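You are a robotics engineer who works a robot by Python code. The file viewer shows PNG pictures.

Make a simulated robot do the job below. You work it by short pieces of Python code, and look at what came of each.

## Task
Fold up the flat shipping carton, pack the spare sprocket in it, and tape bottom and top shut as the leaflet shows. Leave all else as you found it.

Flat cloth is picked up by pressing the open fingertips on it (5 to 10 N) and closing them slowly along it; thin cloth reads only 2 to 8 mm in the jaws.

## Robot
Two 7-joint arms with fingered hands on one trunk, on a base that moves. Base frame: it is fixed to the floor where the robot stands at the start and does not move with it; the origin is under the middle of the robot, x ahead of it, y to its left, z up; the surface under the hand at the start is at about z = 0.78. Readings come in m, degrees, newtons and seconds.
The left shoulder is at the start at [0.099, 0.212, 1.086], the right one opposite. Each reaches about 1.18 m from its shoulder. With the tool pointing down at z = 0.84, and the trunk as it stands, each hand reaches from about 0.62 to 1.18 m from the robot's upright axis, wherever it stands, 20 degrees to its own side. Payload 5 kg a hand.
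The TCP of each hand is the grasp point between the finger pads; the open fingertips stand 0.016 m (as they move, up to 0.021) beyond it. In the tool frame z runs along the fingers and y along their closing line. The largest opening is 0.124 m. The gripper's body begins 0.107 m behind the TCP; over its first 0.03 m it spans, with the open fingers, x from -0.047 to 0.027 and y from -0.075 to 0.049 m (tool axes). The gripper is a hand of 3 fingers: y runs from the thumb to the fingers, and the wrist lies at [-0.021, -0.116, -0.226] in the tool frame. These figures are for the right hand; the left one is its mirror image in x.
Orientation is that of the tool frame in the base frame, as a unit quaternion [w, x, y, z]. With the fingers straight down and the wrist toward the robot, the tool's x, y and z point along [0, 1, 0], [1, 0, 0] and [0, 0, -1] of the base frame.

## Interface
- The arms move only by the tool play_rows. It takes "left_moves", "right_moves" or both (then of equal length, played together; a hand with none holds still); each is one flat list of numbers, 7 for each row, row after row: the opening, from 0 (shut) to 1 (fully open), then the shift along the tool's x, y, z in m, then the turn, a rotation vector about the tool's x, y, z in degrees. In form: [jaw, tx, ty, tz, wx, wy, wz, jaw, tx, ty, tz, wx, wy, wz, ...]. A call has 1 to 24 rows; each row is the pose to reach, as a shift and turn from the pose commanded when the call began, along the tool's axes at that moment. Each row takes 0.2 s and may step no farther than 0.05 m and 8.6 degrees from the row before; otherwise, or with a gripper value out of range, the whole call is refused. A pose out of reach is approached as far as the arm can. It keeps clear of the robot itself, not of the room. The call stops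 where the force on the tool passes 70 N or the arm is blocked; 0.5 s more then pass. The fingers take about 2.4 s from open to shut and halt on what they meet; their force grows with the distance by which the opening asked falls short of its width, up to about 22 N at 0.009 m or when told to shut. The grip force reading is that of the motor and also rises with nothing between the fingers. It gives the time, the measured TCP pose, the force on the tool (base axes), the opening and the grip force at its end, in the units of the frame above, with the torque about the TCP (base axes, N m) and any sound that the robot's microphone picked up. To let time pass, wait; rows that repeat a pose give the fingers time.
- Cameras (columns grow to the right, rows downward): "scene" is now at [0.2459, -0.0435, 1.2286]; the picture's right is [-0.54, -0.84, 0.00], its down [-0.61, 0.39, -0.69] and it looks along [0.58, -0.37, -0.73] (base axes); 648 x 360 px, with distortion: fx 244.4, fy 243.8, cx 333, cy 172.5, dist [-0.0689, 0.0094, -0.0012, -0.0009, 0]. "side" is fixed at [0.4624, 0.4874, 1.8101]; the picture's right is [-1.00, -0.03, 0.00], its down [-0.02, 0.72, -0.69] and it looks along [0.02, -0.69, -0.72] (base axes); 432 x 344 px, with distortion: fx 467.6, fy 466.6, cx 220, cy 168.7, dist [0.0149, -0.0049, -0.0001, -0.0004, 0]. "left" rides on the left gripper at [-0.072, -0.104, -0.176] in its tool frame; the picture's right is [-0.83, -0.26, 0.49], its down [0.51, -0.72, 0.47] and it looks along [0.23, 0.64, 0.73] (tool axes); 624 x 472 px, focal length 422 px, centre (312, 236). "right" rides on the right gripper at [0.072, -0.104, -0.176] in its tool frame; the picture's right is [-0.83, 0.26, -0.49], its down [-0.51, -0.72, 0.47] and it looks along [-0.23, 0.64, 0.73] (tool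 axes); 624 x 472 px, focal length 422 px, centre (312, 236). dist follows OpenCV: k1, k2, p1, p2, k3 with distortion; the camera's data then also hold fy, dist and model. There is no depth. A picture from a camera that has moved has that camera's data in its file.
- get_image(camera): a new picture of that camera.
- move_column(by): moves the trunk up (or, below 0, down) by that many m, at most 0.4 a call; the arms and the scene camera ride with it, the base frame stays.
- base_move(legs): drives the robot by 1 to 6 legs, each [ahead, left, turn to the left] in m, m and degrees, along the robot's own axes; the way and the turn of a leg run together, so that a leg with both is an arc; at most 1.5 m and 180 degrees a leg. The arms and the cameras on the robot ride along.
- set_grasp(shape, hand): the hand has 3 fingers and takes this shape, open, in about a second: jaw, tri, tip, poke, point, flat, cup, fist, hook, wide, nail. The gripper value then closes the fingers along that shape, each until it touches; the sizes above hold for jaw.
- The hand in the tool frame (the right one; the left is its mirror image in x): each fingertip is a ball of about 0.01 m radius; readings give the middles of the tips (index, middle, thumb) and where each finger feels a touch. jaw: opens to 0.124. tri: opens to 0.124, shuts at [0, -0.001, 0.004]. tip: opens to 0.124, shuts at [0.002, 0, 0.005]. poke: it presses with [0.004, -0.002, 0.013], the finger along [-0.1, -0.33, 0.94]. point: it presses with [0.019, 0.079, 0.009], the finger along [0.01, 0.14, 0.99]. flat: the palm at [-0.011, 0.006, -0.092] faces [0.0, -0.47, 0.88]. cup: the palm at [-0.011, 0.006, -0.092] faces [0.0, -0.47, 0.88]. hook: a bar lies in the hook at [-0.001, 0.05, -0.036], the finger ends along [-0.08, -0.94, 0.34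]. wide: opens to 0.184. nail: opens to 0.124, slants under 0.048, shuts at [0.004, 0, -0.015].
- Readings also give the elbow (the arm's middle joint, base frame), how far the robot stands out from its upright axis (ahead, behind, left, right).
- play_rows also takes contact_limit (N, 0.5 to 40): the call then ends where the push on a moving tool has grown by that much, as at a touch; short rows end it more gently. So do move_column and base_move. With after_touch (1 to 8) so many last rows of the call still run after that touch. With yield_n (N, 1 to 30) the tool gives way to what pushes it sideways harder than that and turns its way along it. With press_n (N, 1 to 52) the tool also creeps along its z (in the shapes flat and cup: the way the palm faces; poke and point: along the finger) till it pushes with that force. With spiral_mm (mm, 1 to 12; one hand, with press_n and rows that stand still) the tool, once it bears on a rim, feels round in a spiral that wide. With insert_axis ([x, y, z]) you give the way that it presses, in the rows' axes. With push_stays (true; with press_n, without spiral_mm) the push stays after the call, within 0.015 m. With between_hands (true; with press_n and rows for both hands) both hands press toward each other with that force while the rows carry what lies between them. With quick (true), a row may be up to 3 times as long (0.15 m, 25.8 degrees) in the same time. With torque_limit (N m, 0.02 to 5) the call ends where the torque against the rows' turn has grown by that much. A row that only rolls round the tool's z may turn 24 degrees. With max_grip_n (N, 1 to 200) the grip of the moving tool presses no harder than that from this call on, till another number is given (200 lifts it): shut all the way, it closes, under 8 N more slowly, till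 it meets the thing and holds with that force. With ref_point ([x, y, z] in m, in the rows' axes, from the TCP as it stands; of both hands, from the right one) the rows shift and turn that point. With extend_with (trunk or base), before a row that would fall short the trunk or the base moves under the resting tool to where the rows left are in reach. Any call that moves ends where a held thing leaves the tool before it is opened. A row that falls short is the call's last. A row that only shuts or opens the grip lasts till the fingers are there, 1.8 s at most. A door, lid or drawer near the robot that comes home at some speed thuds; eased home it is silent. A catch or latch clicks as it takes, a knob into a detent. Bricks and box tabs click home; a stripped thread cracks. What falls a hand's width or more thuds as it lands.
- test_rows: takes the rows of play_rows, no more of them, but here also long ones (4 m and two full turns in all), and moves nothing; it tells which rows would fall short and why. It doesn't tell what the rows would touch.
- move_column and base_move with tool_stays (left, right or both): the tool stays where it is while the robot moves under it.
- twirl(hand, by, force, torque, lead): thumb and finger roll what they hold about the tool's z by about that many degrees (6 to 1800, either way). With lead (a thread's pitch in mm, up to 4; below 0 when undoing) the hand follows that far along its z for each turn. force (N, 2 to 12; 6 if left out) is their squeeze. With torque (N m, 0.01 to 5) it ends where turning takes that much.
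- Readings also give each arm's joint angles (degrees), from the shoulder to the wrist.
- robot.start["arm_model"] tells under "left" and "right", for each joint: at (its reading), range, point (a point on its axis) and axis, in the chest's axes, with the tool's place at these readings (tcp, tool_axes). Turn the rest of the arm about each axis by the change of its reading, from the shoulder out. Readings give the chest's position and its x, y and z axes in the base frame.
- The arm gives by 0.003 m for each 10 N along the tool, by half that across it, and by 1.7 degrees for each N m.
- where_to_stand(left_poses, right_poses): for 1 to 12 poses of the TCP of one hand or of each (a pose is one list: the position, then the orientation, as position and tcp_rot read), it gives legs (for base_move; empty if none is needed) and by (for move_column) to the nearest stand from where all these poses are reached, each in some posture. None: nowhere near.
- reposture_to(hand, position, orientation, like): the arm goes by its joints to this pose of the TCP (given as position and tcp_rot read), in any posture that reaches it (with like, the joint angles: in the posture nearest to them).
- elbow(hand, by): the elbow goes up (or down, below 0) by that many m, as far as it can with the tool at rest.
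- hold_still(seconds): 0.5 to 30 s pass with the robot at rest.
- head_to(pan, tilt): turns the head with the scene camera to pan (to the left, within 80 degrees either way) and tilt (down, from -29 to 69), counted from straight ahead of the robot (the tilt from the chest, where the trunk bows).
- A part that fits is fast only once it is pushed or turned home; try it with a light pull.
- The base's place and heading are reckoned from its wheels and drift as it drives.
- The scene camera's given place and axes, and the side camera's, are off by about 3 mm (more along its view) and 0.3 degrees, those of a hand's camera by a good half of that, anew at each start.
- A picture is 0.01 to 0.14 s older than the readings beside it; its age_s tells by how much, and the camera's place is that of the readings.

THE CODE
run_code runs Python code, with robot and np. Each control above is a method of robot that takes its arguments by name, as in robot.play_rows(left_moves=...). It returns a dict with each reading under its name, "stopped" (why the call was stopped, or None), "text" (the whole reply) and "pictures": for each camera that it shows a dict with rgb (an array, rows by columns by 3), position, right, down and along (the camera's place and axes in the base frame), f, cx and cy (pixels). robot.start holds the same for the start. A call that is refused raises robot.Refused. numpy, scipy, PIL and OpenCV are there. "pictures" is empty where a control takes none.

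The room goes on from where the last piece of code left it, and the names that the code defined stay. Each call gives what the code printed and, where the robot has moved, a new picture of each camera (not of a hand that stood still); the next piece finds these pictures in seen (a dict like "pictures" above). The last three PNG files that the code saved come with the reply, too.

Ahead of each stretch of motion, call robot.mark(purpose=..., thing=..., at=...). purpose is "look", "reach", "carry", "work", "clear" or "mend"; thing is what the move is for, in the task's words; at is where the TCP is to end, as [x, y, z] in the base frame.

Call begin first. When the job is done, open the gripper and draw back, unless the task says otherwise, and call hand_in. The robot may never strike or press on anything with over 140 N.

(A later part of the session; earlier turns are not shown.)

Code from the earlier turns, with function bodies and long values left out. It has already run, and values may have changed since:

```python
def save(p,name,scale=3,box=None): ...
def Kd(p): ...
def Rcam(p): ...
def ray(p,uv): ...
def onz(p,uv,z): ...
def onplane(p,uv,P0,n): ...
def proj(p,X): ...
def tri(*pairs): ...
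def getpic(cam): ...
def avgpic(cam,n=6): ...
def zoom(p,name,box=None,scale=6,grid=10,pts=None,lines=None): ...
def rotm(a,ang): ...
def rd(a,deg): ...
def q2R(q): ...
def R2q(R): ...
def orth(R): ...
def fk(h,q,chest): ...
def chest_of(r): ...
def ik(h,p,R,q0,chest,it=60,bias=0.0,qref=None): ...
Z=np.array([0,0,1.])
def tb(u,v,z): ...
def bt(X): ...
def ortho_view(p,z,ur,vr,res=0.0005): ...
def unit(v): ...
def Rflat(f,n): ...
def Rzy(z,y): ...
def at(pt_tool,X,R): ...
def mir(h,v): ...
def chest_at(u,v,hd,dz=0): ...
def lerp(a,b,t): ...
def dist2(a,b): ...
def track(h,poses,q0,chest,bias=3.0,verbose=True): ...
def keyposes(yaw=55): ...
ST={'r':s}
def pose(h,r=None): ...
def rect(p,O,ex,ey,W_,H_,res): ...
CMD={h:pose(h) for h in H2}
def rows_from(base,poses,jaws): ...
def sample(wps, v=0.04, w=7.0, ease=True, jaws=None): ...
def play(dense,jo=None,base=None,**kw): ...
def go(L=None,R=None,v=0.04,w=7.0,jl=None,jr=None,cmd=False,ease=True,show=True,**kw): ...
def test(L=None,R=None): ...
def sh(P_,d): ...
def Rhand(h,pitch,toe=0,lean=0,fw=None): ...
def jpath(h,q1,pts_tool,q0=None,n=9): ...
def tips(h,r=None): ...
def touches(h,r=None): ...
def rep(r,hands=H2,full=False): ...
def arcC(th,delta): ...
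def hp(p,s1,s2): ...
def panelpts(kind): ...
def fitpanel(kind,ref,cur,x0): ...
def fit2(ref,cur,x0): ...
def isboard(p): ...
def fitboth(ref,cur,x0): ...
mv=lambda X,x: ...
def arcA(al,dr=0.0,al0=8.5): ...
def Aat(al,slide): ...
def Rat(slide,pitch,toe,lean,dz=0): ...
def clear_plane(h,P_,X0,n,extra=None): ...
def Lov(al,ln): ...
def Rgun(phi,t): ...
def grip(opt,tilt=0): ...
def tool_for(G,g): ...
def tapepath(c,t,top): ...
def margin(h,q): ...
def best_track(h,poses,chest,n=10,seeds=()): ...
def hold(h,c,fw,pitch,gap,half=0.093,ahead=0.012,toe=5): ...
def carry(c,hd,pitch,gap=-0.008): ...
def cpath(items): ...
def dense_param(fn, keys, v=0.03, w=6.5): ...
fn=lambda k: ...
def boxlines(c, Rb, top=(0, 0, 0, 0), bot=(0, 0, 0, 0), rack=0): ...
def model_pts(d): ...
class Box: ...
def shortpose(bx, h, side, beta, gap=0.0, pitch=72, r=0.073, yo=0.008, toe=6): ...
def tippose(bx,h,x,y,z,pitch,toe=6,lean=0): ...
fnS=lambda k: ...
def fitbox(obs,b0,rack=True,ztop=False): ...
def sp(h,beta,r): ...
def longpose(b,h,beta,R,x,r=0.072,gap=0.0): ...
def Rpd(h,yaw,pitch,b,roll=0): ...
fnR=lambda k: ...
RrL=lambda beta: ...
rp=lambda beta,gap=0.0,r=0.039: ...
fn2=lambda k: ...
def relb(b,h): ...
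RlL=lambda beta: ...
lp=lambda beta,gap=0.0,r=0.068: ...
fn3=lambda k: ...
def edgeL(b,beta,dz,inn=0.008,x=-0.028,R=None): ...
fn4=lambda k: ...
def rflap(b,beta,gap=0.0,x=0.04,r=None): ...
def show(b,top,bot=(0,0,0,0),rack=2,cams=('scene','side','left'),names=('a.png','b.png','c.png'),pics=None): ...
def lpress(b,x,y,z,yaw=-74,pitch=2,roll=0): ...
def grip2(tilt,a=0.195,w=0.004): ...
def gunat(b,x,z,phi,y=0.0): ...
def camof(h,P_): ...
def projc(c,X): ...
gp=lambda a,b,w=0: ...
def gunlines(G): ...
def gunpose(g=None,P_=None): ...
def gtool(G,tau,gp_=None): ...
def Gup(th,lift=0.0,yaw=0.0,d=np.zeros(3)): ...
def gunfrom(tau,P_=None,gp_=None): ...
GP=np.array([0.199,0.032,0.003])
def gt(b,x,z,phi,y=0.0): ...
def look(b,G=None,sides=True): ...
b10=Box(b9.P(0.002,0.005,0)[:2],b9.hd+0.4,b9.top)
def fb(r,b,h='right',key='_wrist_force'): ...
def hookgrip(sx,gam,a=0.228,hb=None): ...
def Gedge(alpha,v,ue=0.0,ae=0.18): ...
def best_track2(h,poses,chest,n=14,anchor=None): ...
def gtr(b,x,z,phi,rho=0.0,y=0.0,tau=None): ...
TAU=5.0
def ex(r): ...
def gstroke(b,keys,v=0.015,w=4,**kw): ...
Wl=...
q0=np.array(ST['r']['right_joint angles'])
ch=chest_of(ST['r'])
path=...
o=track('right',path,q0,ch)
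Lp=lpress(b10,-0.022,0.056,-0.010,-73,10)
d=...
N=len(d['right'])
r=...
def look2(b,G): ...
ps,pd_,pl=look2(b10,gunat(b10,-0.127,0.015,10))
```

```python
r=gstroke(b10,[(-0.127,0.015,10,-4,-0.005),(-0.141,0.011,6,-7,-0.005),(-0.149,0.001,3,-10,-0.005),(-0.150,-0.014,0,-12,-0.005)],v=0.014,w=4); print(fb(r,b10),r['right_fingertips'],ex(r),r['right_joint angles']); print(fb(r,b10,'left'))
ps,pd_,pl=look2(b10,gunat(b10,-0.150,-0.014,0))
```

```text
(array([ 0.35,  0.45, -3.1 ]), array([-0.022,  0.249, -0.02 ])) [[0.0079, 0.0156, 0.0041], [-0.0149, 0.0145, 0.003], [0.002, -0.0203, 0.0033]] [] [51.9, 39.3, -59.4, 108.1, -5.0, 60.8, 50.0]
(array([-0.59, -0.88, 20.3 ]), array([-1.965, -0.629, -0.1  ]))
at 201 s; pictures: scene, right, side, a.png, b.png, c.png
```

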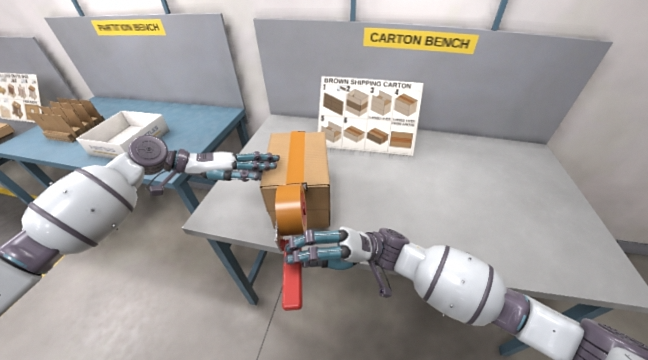

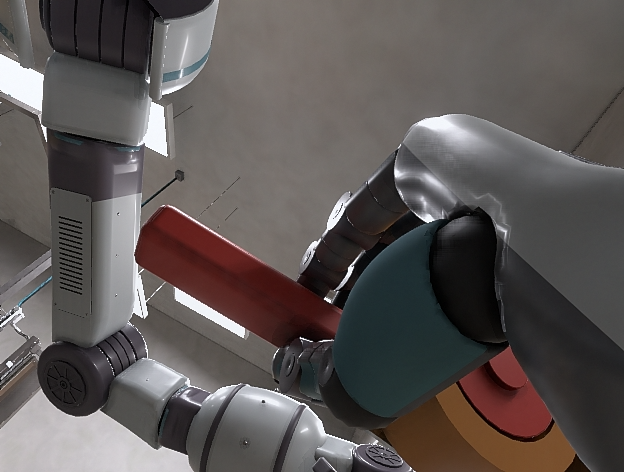

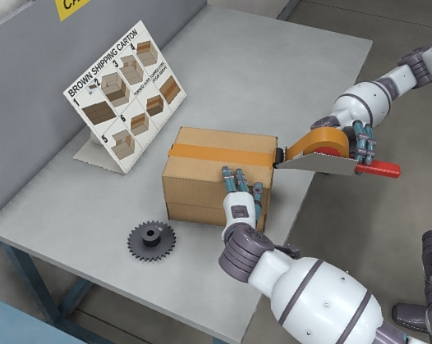

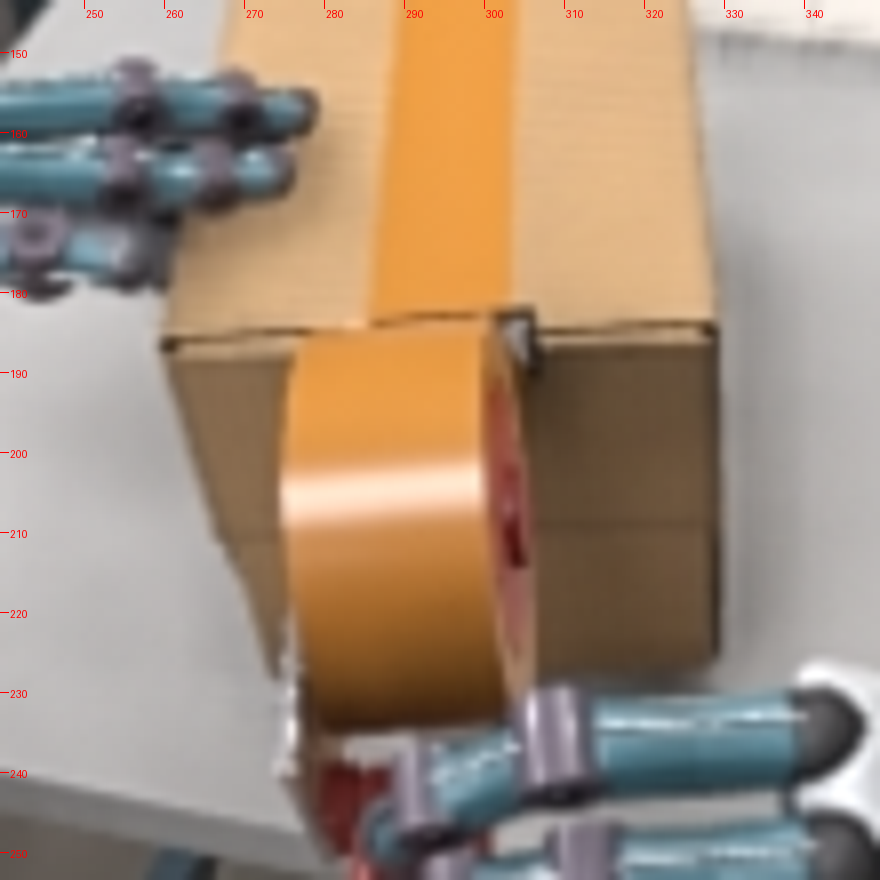

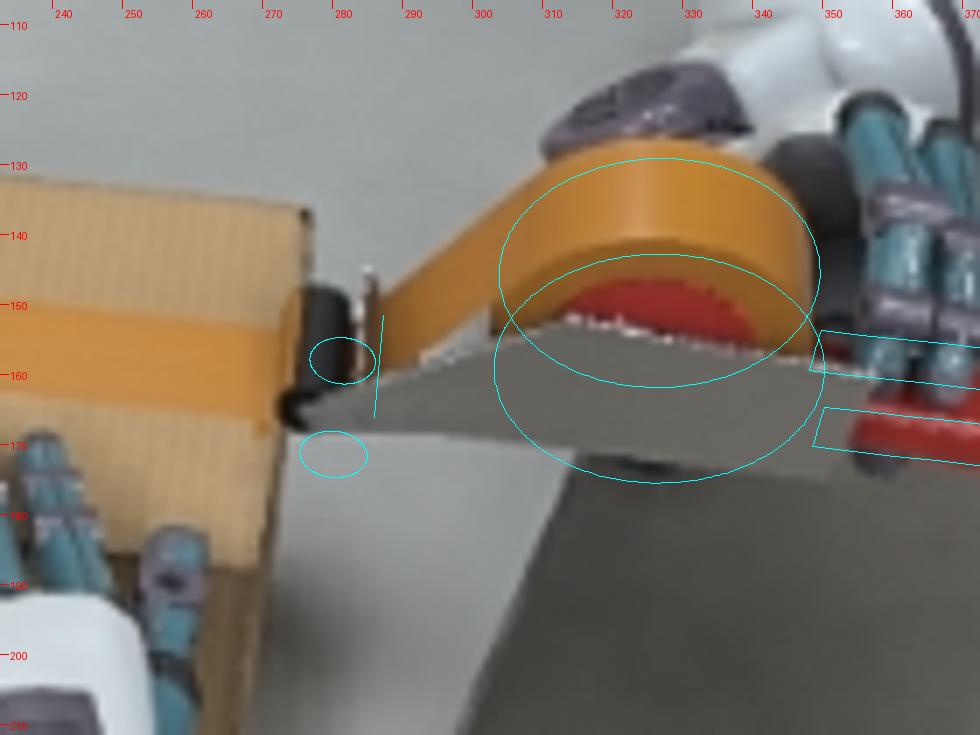

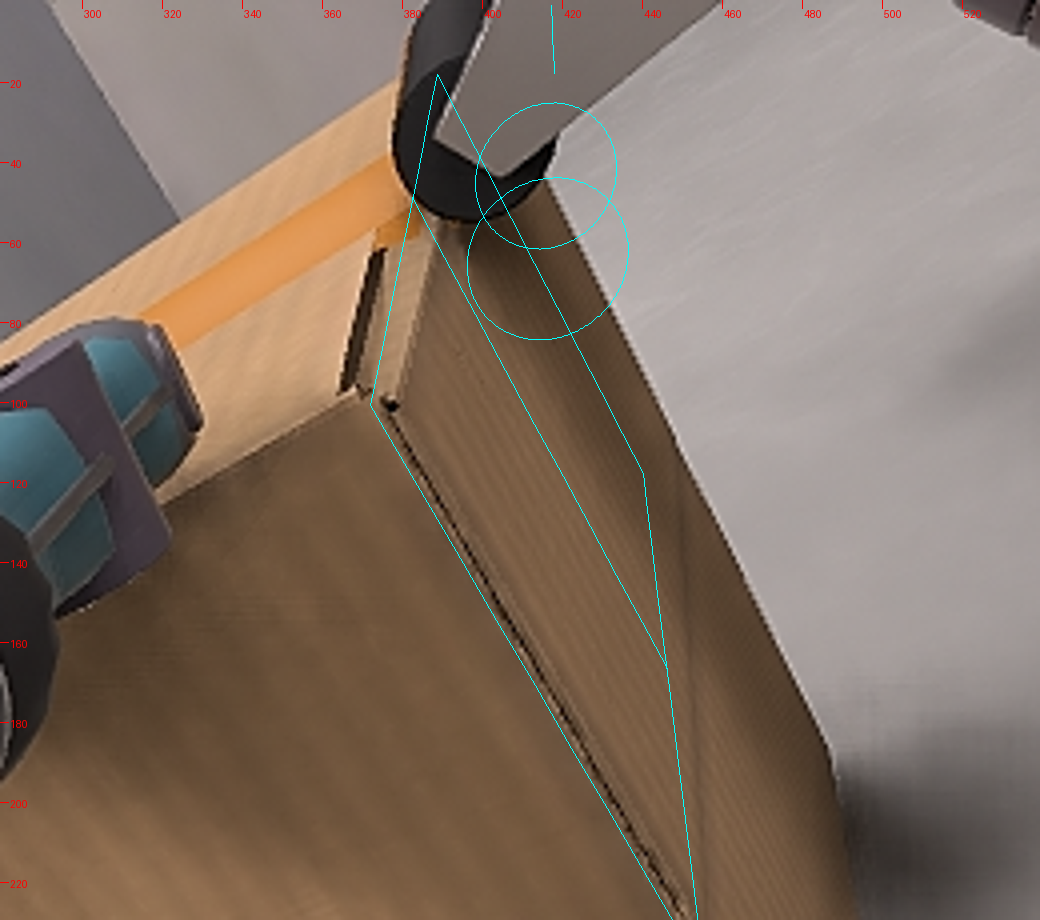

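```python
K=(-0.1477,0.0087,-6.5,-5.5,-0.005)
print(dist2(gtr(b10,*K),CMD['right']))
r=gstroke(b10,[K,(-0.149,-0.002,-5,-5.5,-0.004),(-0.147,-0.018,-3.5,-5.5,-0.003)],v=0.008,w=3); print(fb(r,b10),r['right_fingertips'],ex(r),r['right_joint angles']); print(fb(r,b10,'left'))
ps,pd_,pl=look2(b10,gunat(b10,-0.149,-0.018,-3.5))
```

```text
(np.float64(5.452837516425115e-05), np.float64(0.0))
(array([-0.53,  0.23, -3.4 ]), array([-0.027,  0.128, -0.01 ])) [[0.0085, 0.0156, 0.0048], [-0.015, 0.0184, 0.0044], [-0.002, -0.0194, 0.003]] [] [50.9, 38.6, -59.9, 106.5, -4.2, 61.2, 50.4]
(array([-1.32,  0.84, 17.  ]), array([-1.802, -0.719, -0.1  ]))
at 202 s; pictures: scene, right, left, side, a.png, b.png, c.png
```

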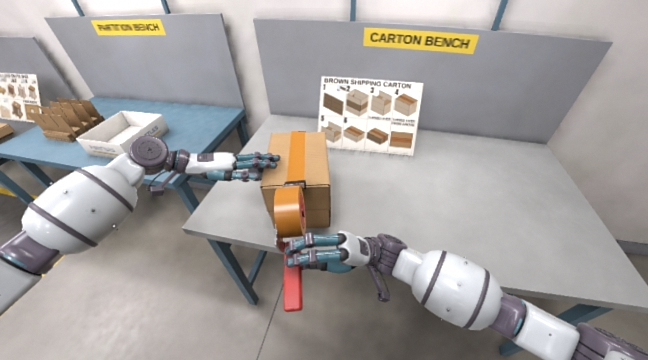

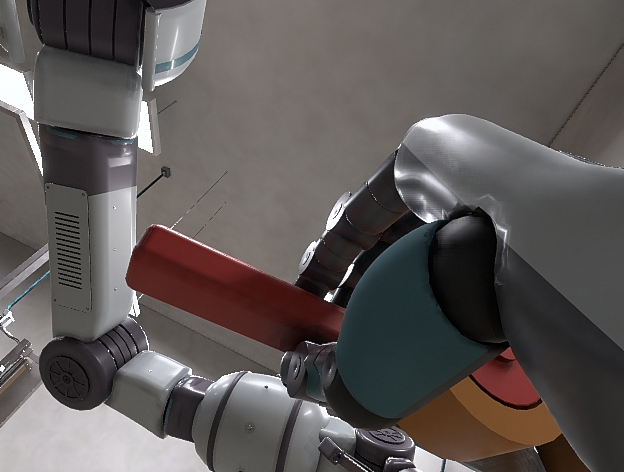

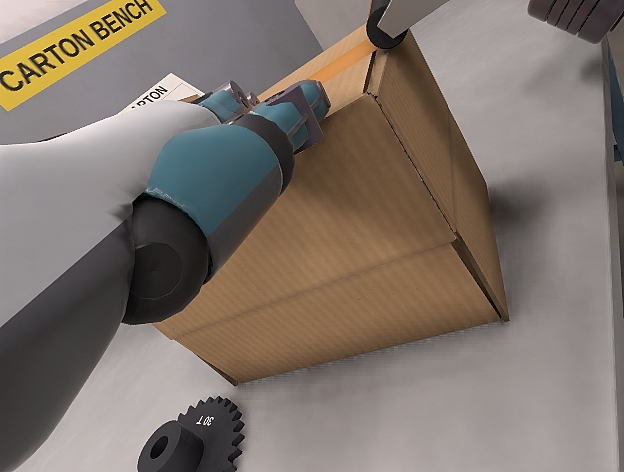

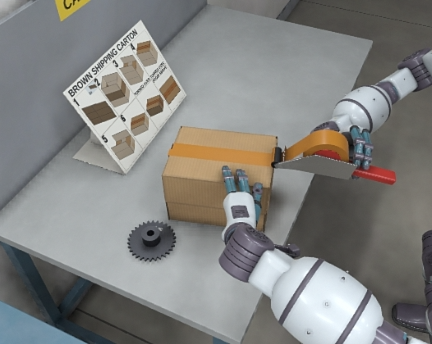

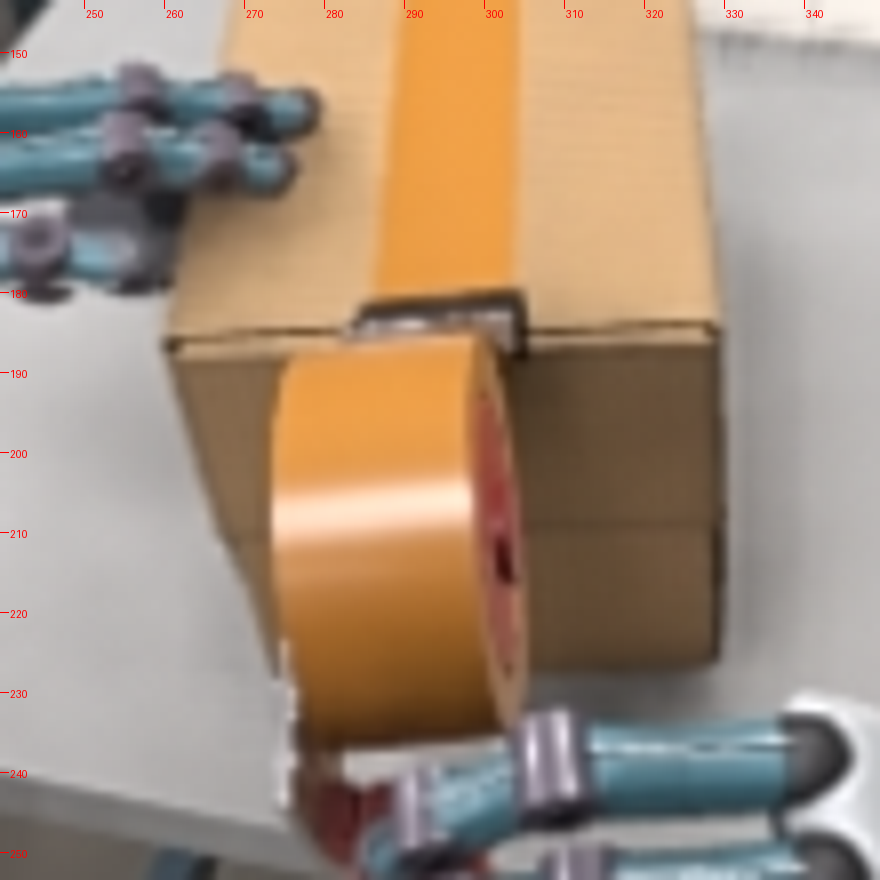

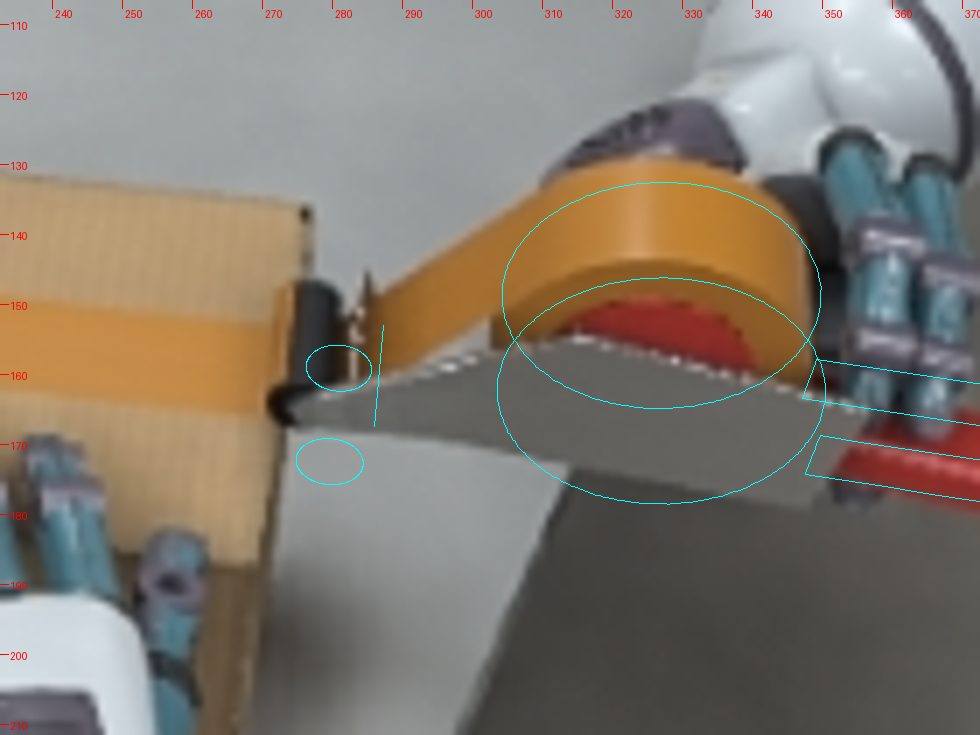

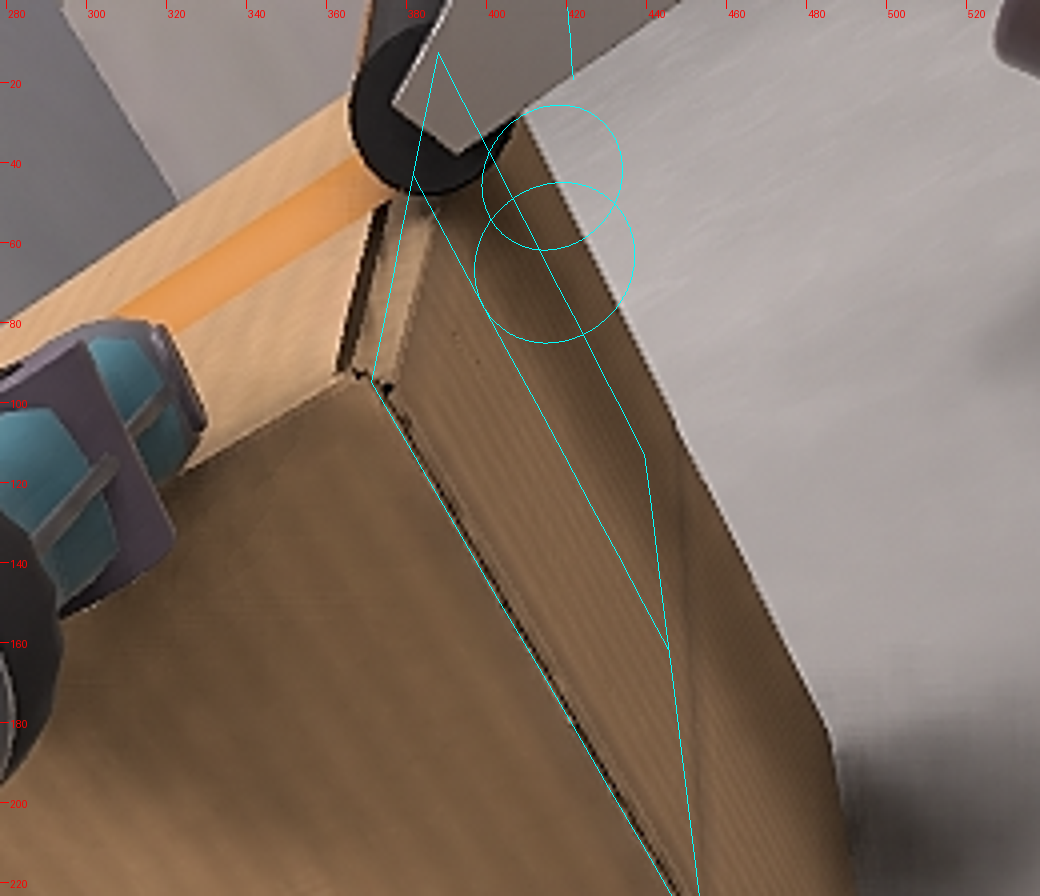

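```python
def gtr(b,x,z,phi,rho=0.0,y=0.0,yaw=0.0,tau=None):
    t=rd(Z,yaw)@(-b.x); O=b.P(x,y,z); pin=O+Rgun(phi,t)@GP; Rv=Rgun(phi+rho,t)
    return gtool((pin-Rv@GP,Rv),TAU if tau is None else tau)
r=gstroke(b10,[(-0.147,-0.018,-3.5,-5.5,-0.003,0),(-0.154,-0.017,-2.5,-5.5,-0.003,-2),(-0.158,-0.02,-1.5,-5.5,-0.003,-4)],v=0.008,w=3); print(fb(r,b10),r['right_fingertips'],ex(r),r['right_joint angles']); print(fb(r,b10,'left'))
ps,pd_,pl=look2(b10,gunat(b10,-0.149,-0.02,-1.5))
```

```text
(array([ 0.17, -1.29, -4.6 ]), array([ 0.038,  0.328, -0.02 ])) [[0.0086, 0.0193, 0.0052], [-0.0156, 0.0157, 0.0031], [0.0015, -0.0202, 0.0027]] [] [47.7, 38.8, -58.8, 110.3, -3.1, 54.9, 48.0]
(array([-1.23,  0.14, 18.3 ]), array([-1.885, -0.78 , -0.13 ]))
at 203 s; pictures: scene, right, left, side, a.png, b.png, c.png
```

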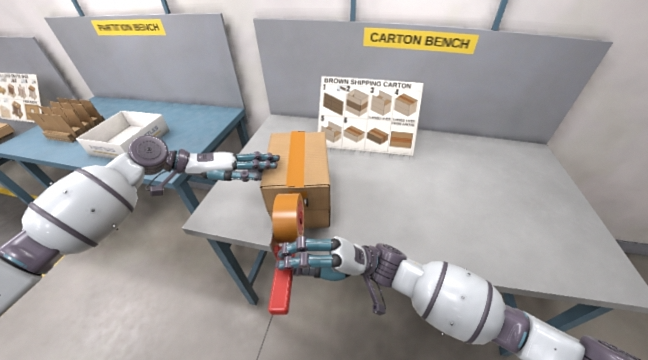

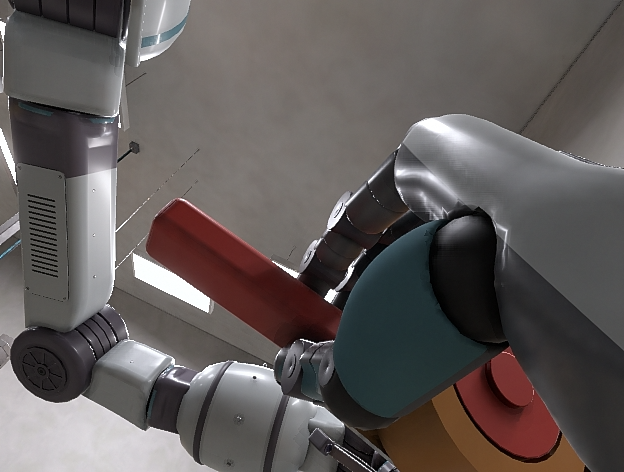

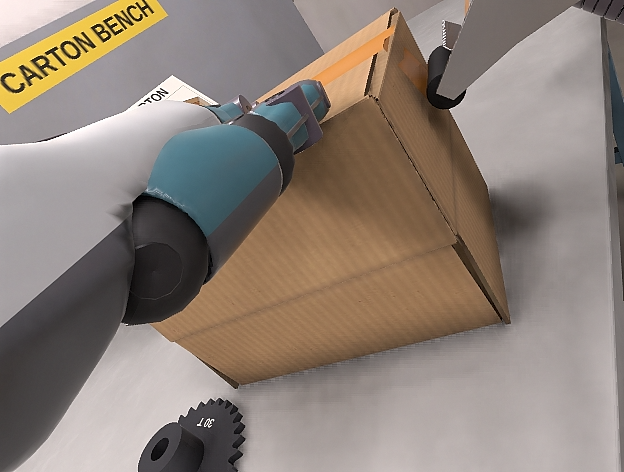

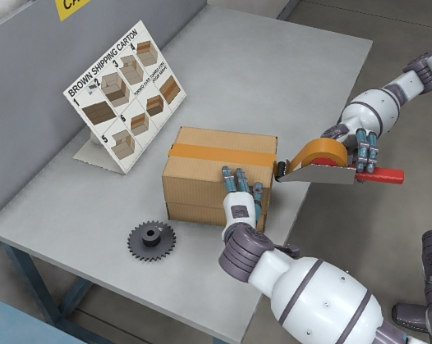

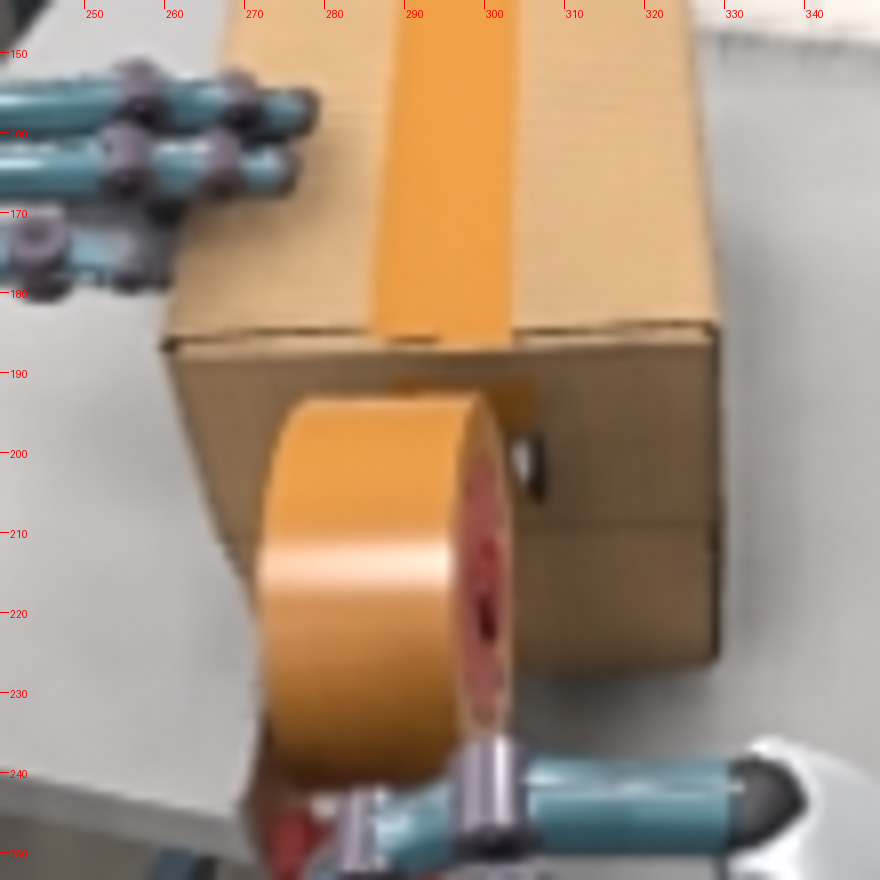

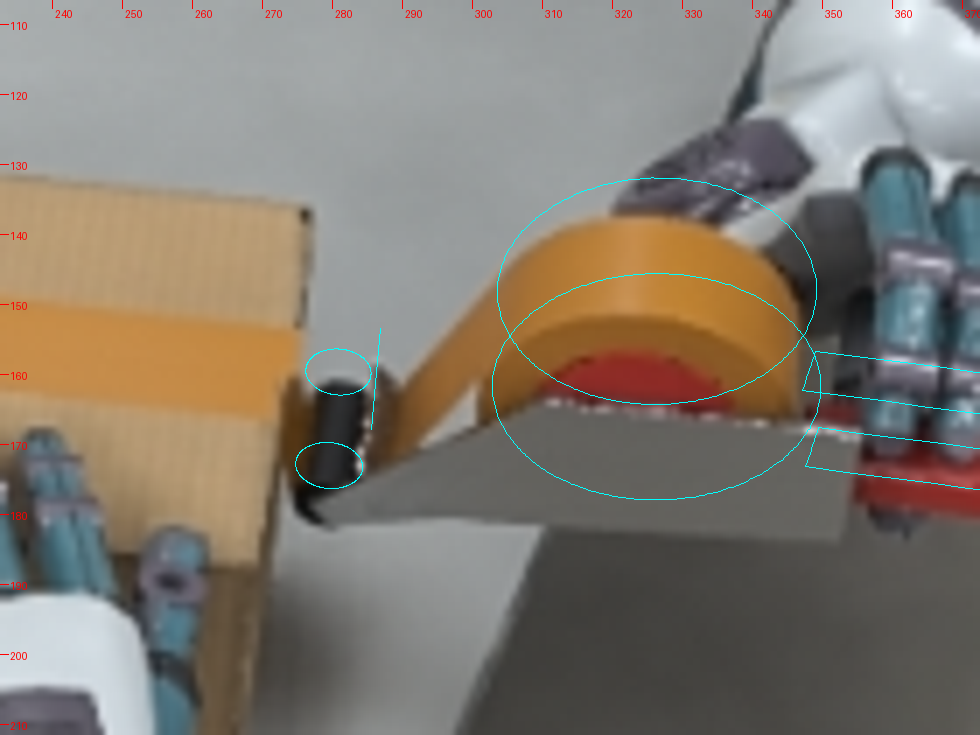

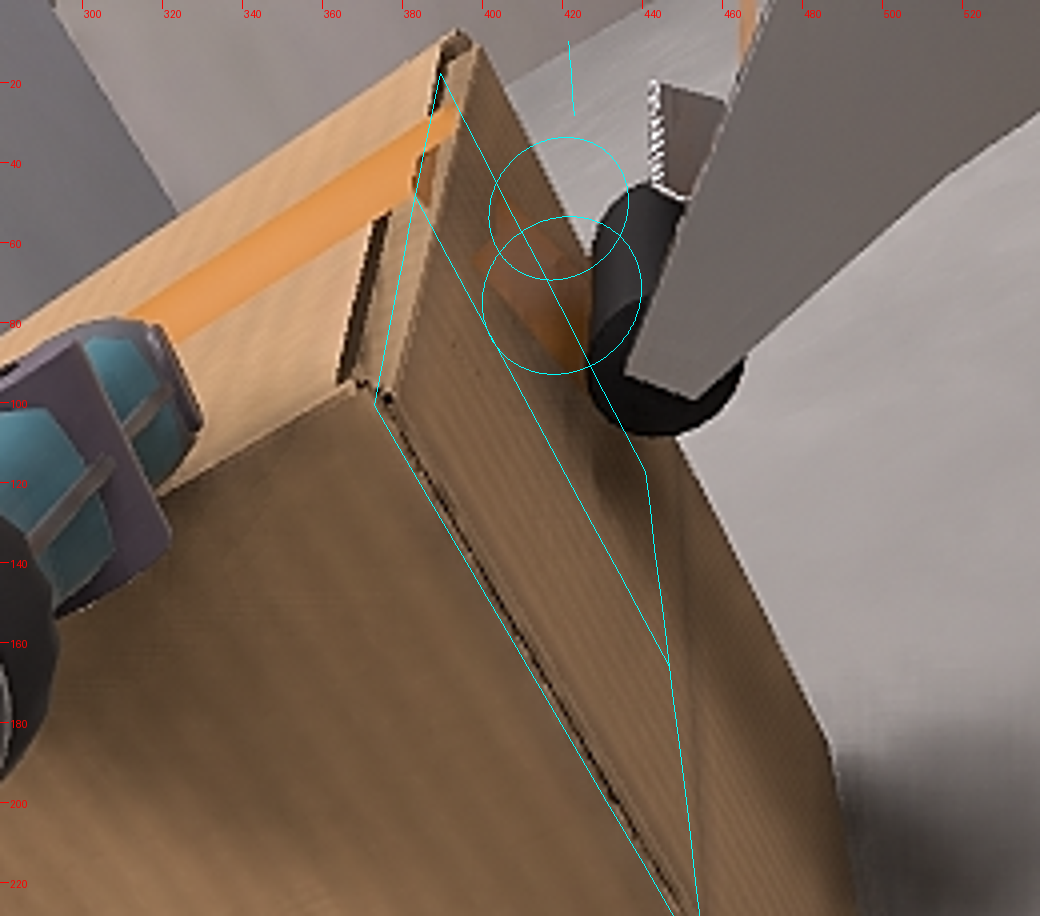

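```python
obs=[(pl,(376.8,99),(-0.133,0.093,0)),(pl,(398.5,10.5),(-0.133,-0.093,0)),(pl,(456,236),(-0.133,0.093,-0.101)),(pl,(487,187),(-0.133,-0.093,-0.101)),(pl,(171,343),(0.133,0.093,-0.101)),
     (pd_,(161.5,175),(0.133,0.093,0)),(pd_,(180.2,126),(0.133,-0.093,0)),(pd_,(277.3,136.5),(-0.133,-0.093,0))]
b11=fitbox(obs,b10,ztop=True)
X=onplane(pl,(446,89),b11.P(0,0.024,0),b11.y); print(np.round(b11.inv(X),4))
X=onplane(pl,(443,20),b11.P(0,-0.028,0),b11.y); print('blade tip',np.round(b11.inv(X),4))
X=onplane(pl,(443.5,45),b11.P(0,0.022,0),b11.y); print('blade tip L',np.round(b11.inv(X),4))
X,e=tri((pl,(446,89)),(pd_,(279.3,177.6))); print(np.round(b11.inv(X),4),e)
P_=pose('right'); print(np.round(b11.inv(P_[0]+P_[1]@[0,0,0.004]),4), np.round(P_[1].T@(X-P_[0]),4))
```

```text
[  0.4768  -0.347  -13.0128  -3.8318   0.9699] [ 0.1824 -0.3399] res [ -1.   11.7  -0.1   9.2   6.2  23.9 -32.6 -56.    0.2   3.8   6.9   2.2   7.    1.3   6.3  18.5]
[-0.1585  0.024  -0.0246]
blade tip [-0.1644 -0.028  -0.0025]
blade tip L [-0.1666  0.022  -0.0029]
[-0.1479 -0.0092 -0.0375] [7.31, 1.68]
[-0.3494 -0.0364  0.0082] [-0.1968 -0.0684  0.0086]
at 203 s; pictures: none, as the robot has not moved
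```

```python
obs[3]=(pl,(449.5,111),(-0.133,-0.093,-0.101))
b11=fitbox(obs,b10,ztop=True)
X=onplane(pl,(446,89),b11.P(0,0.024,0),b11.y); print(np.round(b11.inv(X),4))
X1=onplane(pl,(443,20),b11.P(0,-0.028,0),b11.y); print('blade tip',np.round(b11.inv(X1),4))
X2=onplane(pl,(443.5,45),b11.P(0,0.022,0),b11.y); print('blade tip L',np.round(b11.inv(X2),4))
X,e=tri((pl,(446,89)),(pd_,(279.3,177.6))); print(np.round(b11.inv(X),4),e)
P_=pose('right'); print(np.round(b11.inv(P_[0]+P_[1]@[0,0,0.004]),4), np.round(P_[1].T@(X-P_[0]),4))
print(np.round(b10.inv(b11.P(-0.133,0,0)),4))
```

```text
[ 0.4778 -0.3651 -6.4173  2.7025  0.9704] [ 0.19   -0.3564] res [-1.4 -0.2 -2.4  2.8  0.5  2.6 -2.6  3.2 -1.7  2.   3.7 -0.6  3.4 -1.1  5.9 -4.5]
[-0.1551  0.024  -0.0378]
blade tip [-0.1687 -0.028  -0.0111]
blade tip L [-0.1645  0.022  -0.0132]
[-0.151   0.0257 -0.0381] [7.31, 1.68]
[-0.3544  0.0218  0.0076] [-0.1968 -0.0684  0.0086]
[-0.1357 -0.0042 -0.0006]
at 203 s; pictures: none, as the robot has not moved
```

```python
K=(-0.1613,-0.0387,3.9,-10.9,-0.003,-4); print(dist2(gtr(b10,*K),CMD['right']))
K2=(-0.150,-0.016,-2,-11,-0.002,-3)
r=gstroke(b10,[K,(-0.157,-0.02,-1,-11,-0.002,-3),K2],v=0.01,w=3); print(fb(r,b10),r['right_fingertips'],ex(r))
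for x in (-0.146,-0.142):
    if fb(r,b10)[0][0]<-3.8: break
    K2=(x,)+K2[1:]; P0=gtr(b10,*K2)
    r=play({'right':[P0]},base={'right':CMD['right']}); print(x,fb(r,b10),r['right_fingertips'],ex(r))
ps,pd_,pl=look2(b10,gunat(b10,-0.149,-0.016,-2))
```

```text
(np.float64(0.00025793799501405153), np.float64(0.0))
(array([-4.43,  0.73, -3.4 ]), array([0.017, 0.416, 0.01 ])) [[0.0076, 0.019, 0.0054], [-0.0156, 0.0157, 0.0031], [0.0018, -0.0205, 0.0033]] [('heard', 'rip')]
at 205 s; pictures: scene, right, side, a.png, b.png, c.png
```

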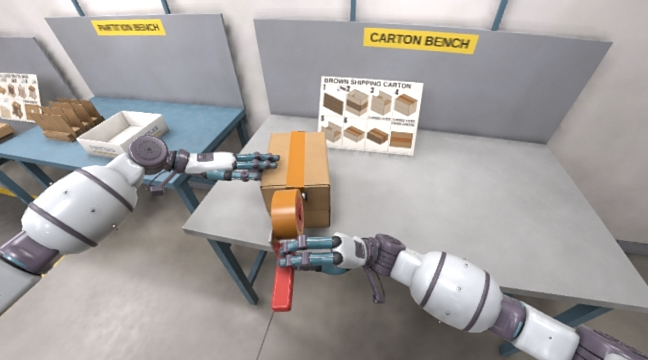

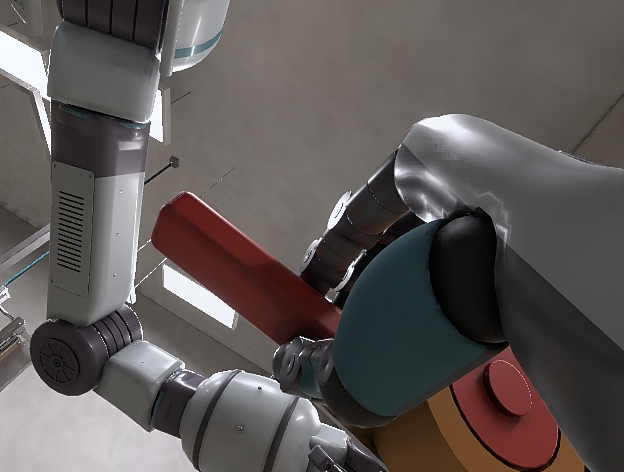

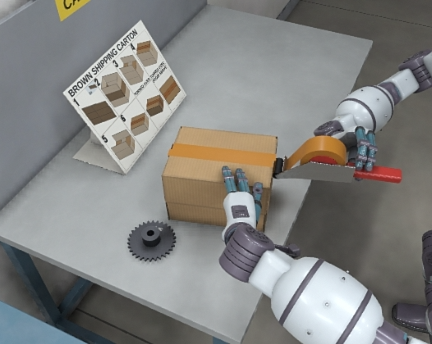

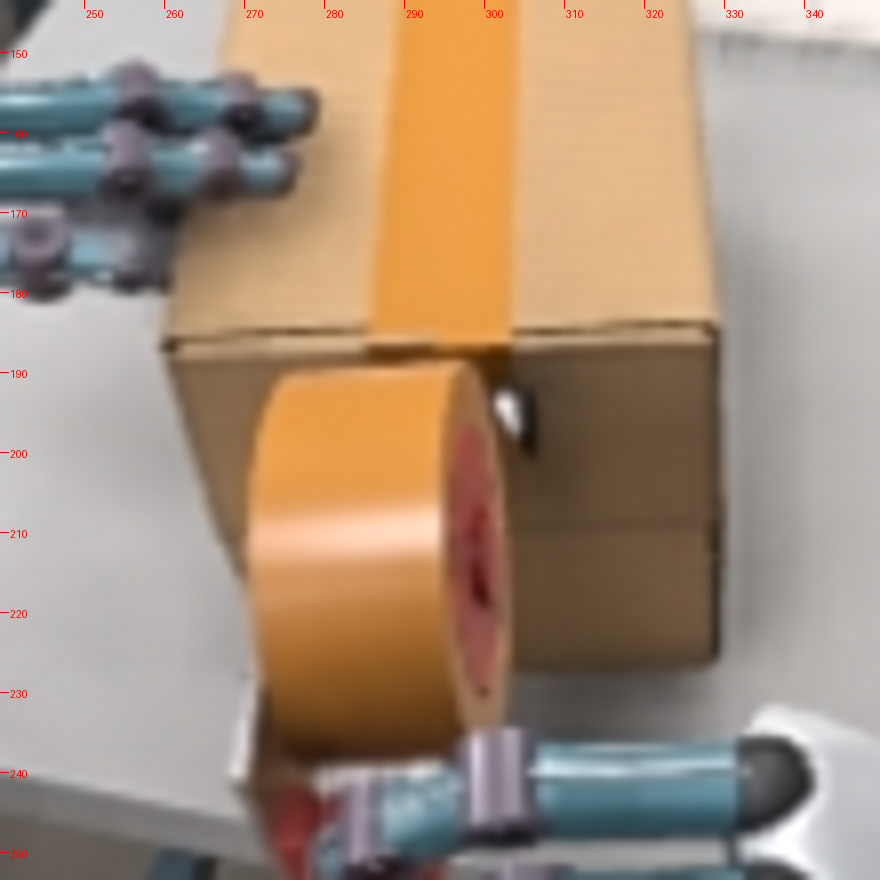

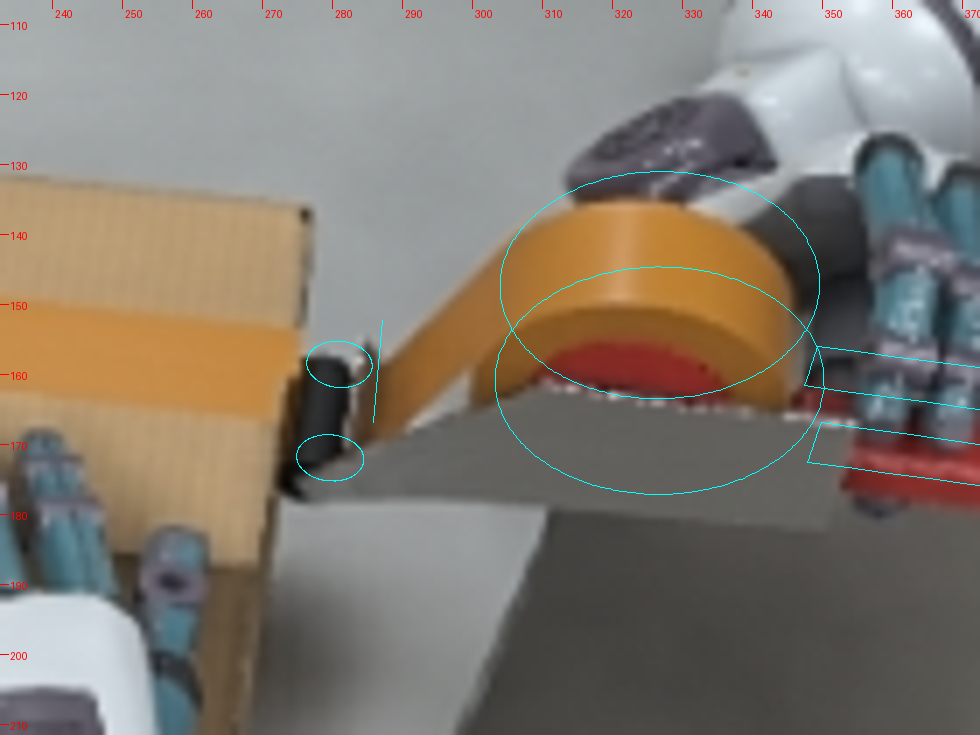

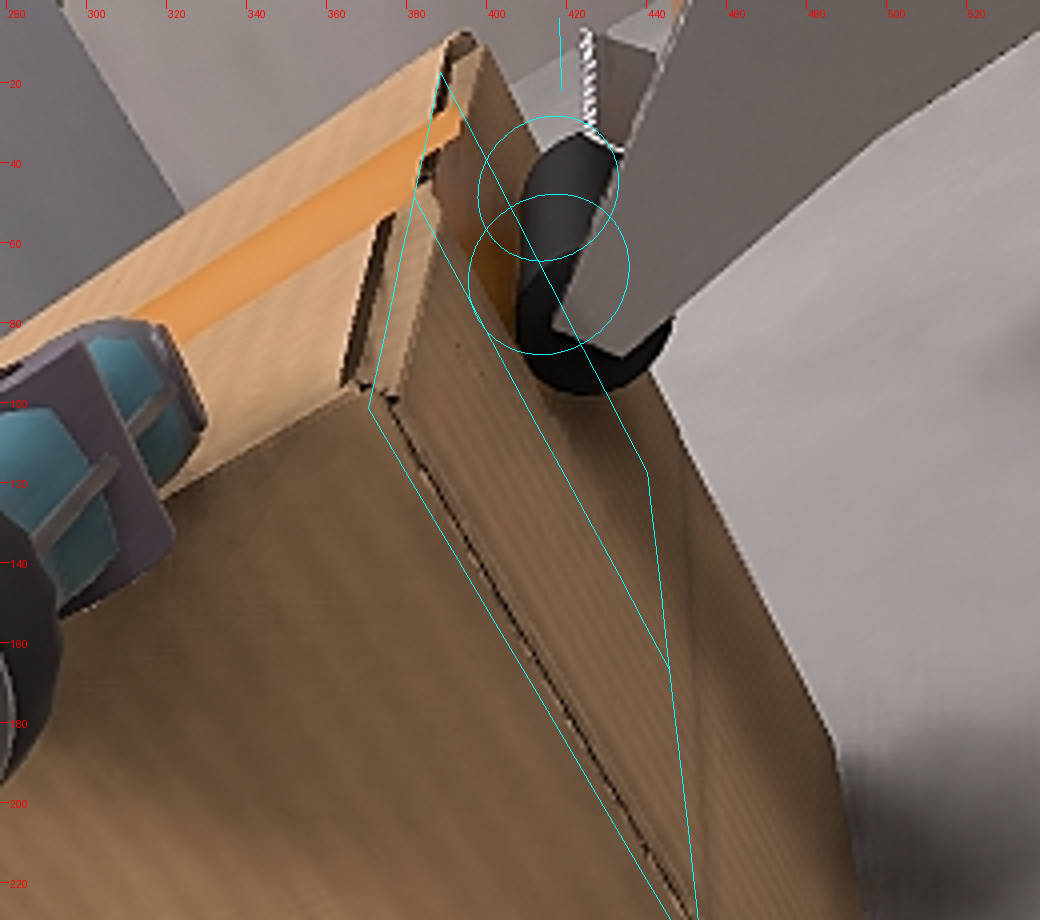

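```python
K3=(-0.1495,-0.048,-1,-11,-0.002,-3)
o=track('right',[gtr(b10,*K3)],np.array(ST['r']['right_joint angles']),chest_of(ST['r']))
r=gstroke(b10,[K2,K3],v=0.007,w=3); print(fb(r,b10),r['right_fingertips'],ex(r))
ps,pd_,pl=look2(b10,gunat(b10,-0.149,-0.06,2))
X=onplane(pl,(446,89),b11.P(0,0.024,0),b11.y)
```

```text
r [ 49.  37. -60. 105.  -6.  61.  46.] err 0.000 elbow [-0.25 -1.03  0.9 ] wrist [-0.04 -0.64  0.85]
(array([-5.48,  0.3 , -3.9 ]), array([-0.013,  0.412,  0.01 ])) [[0.0095, 0.0187, 0.0052], [-0.0151, 0.0159, 0.0039], [0.0028, -0.0192, 0.0027]] [('heard', 'rip')]
at 207 s; pictures: scene, right, left, side, a.png, b.png, c.png
```

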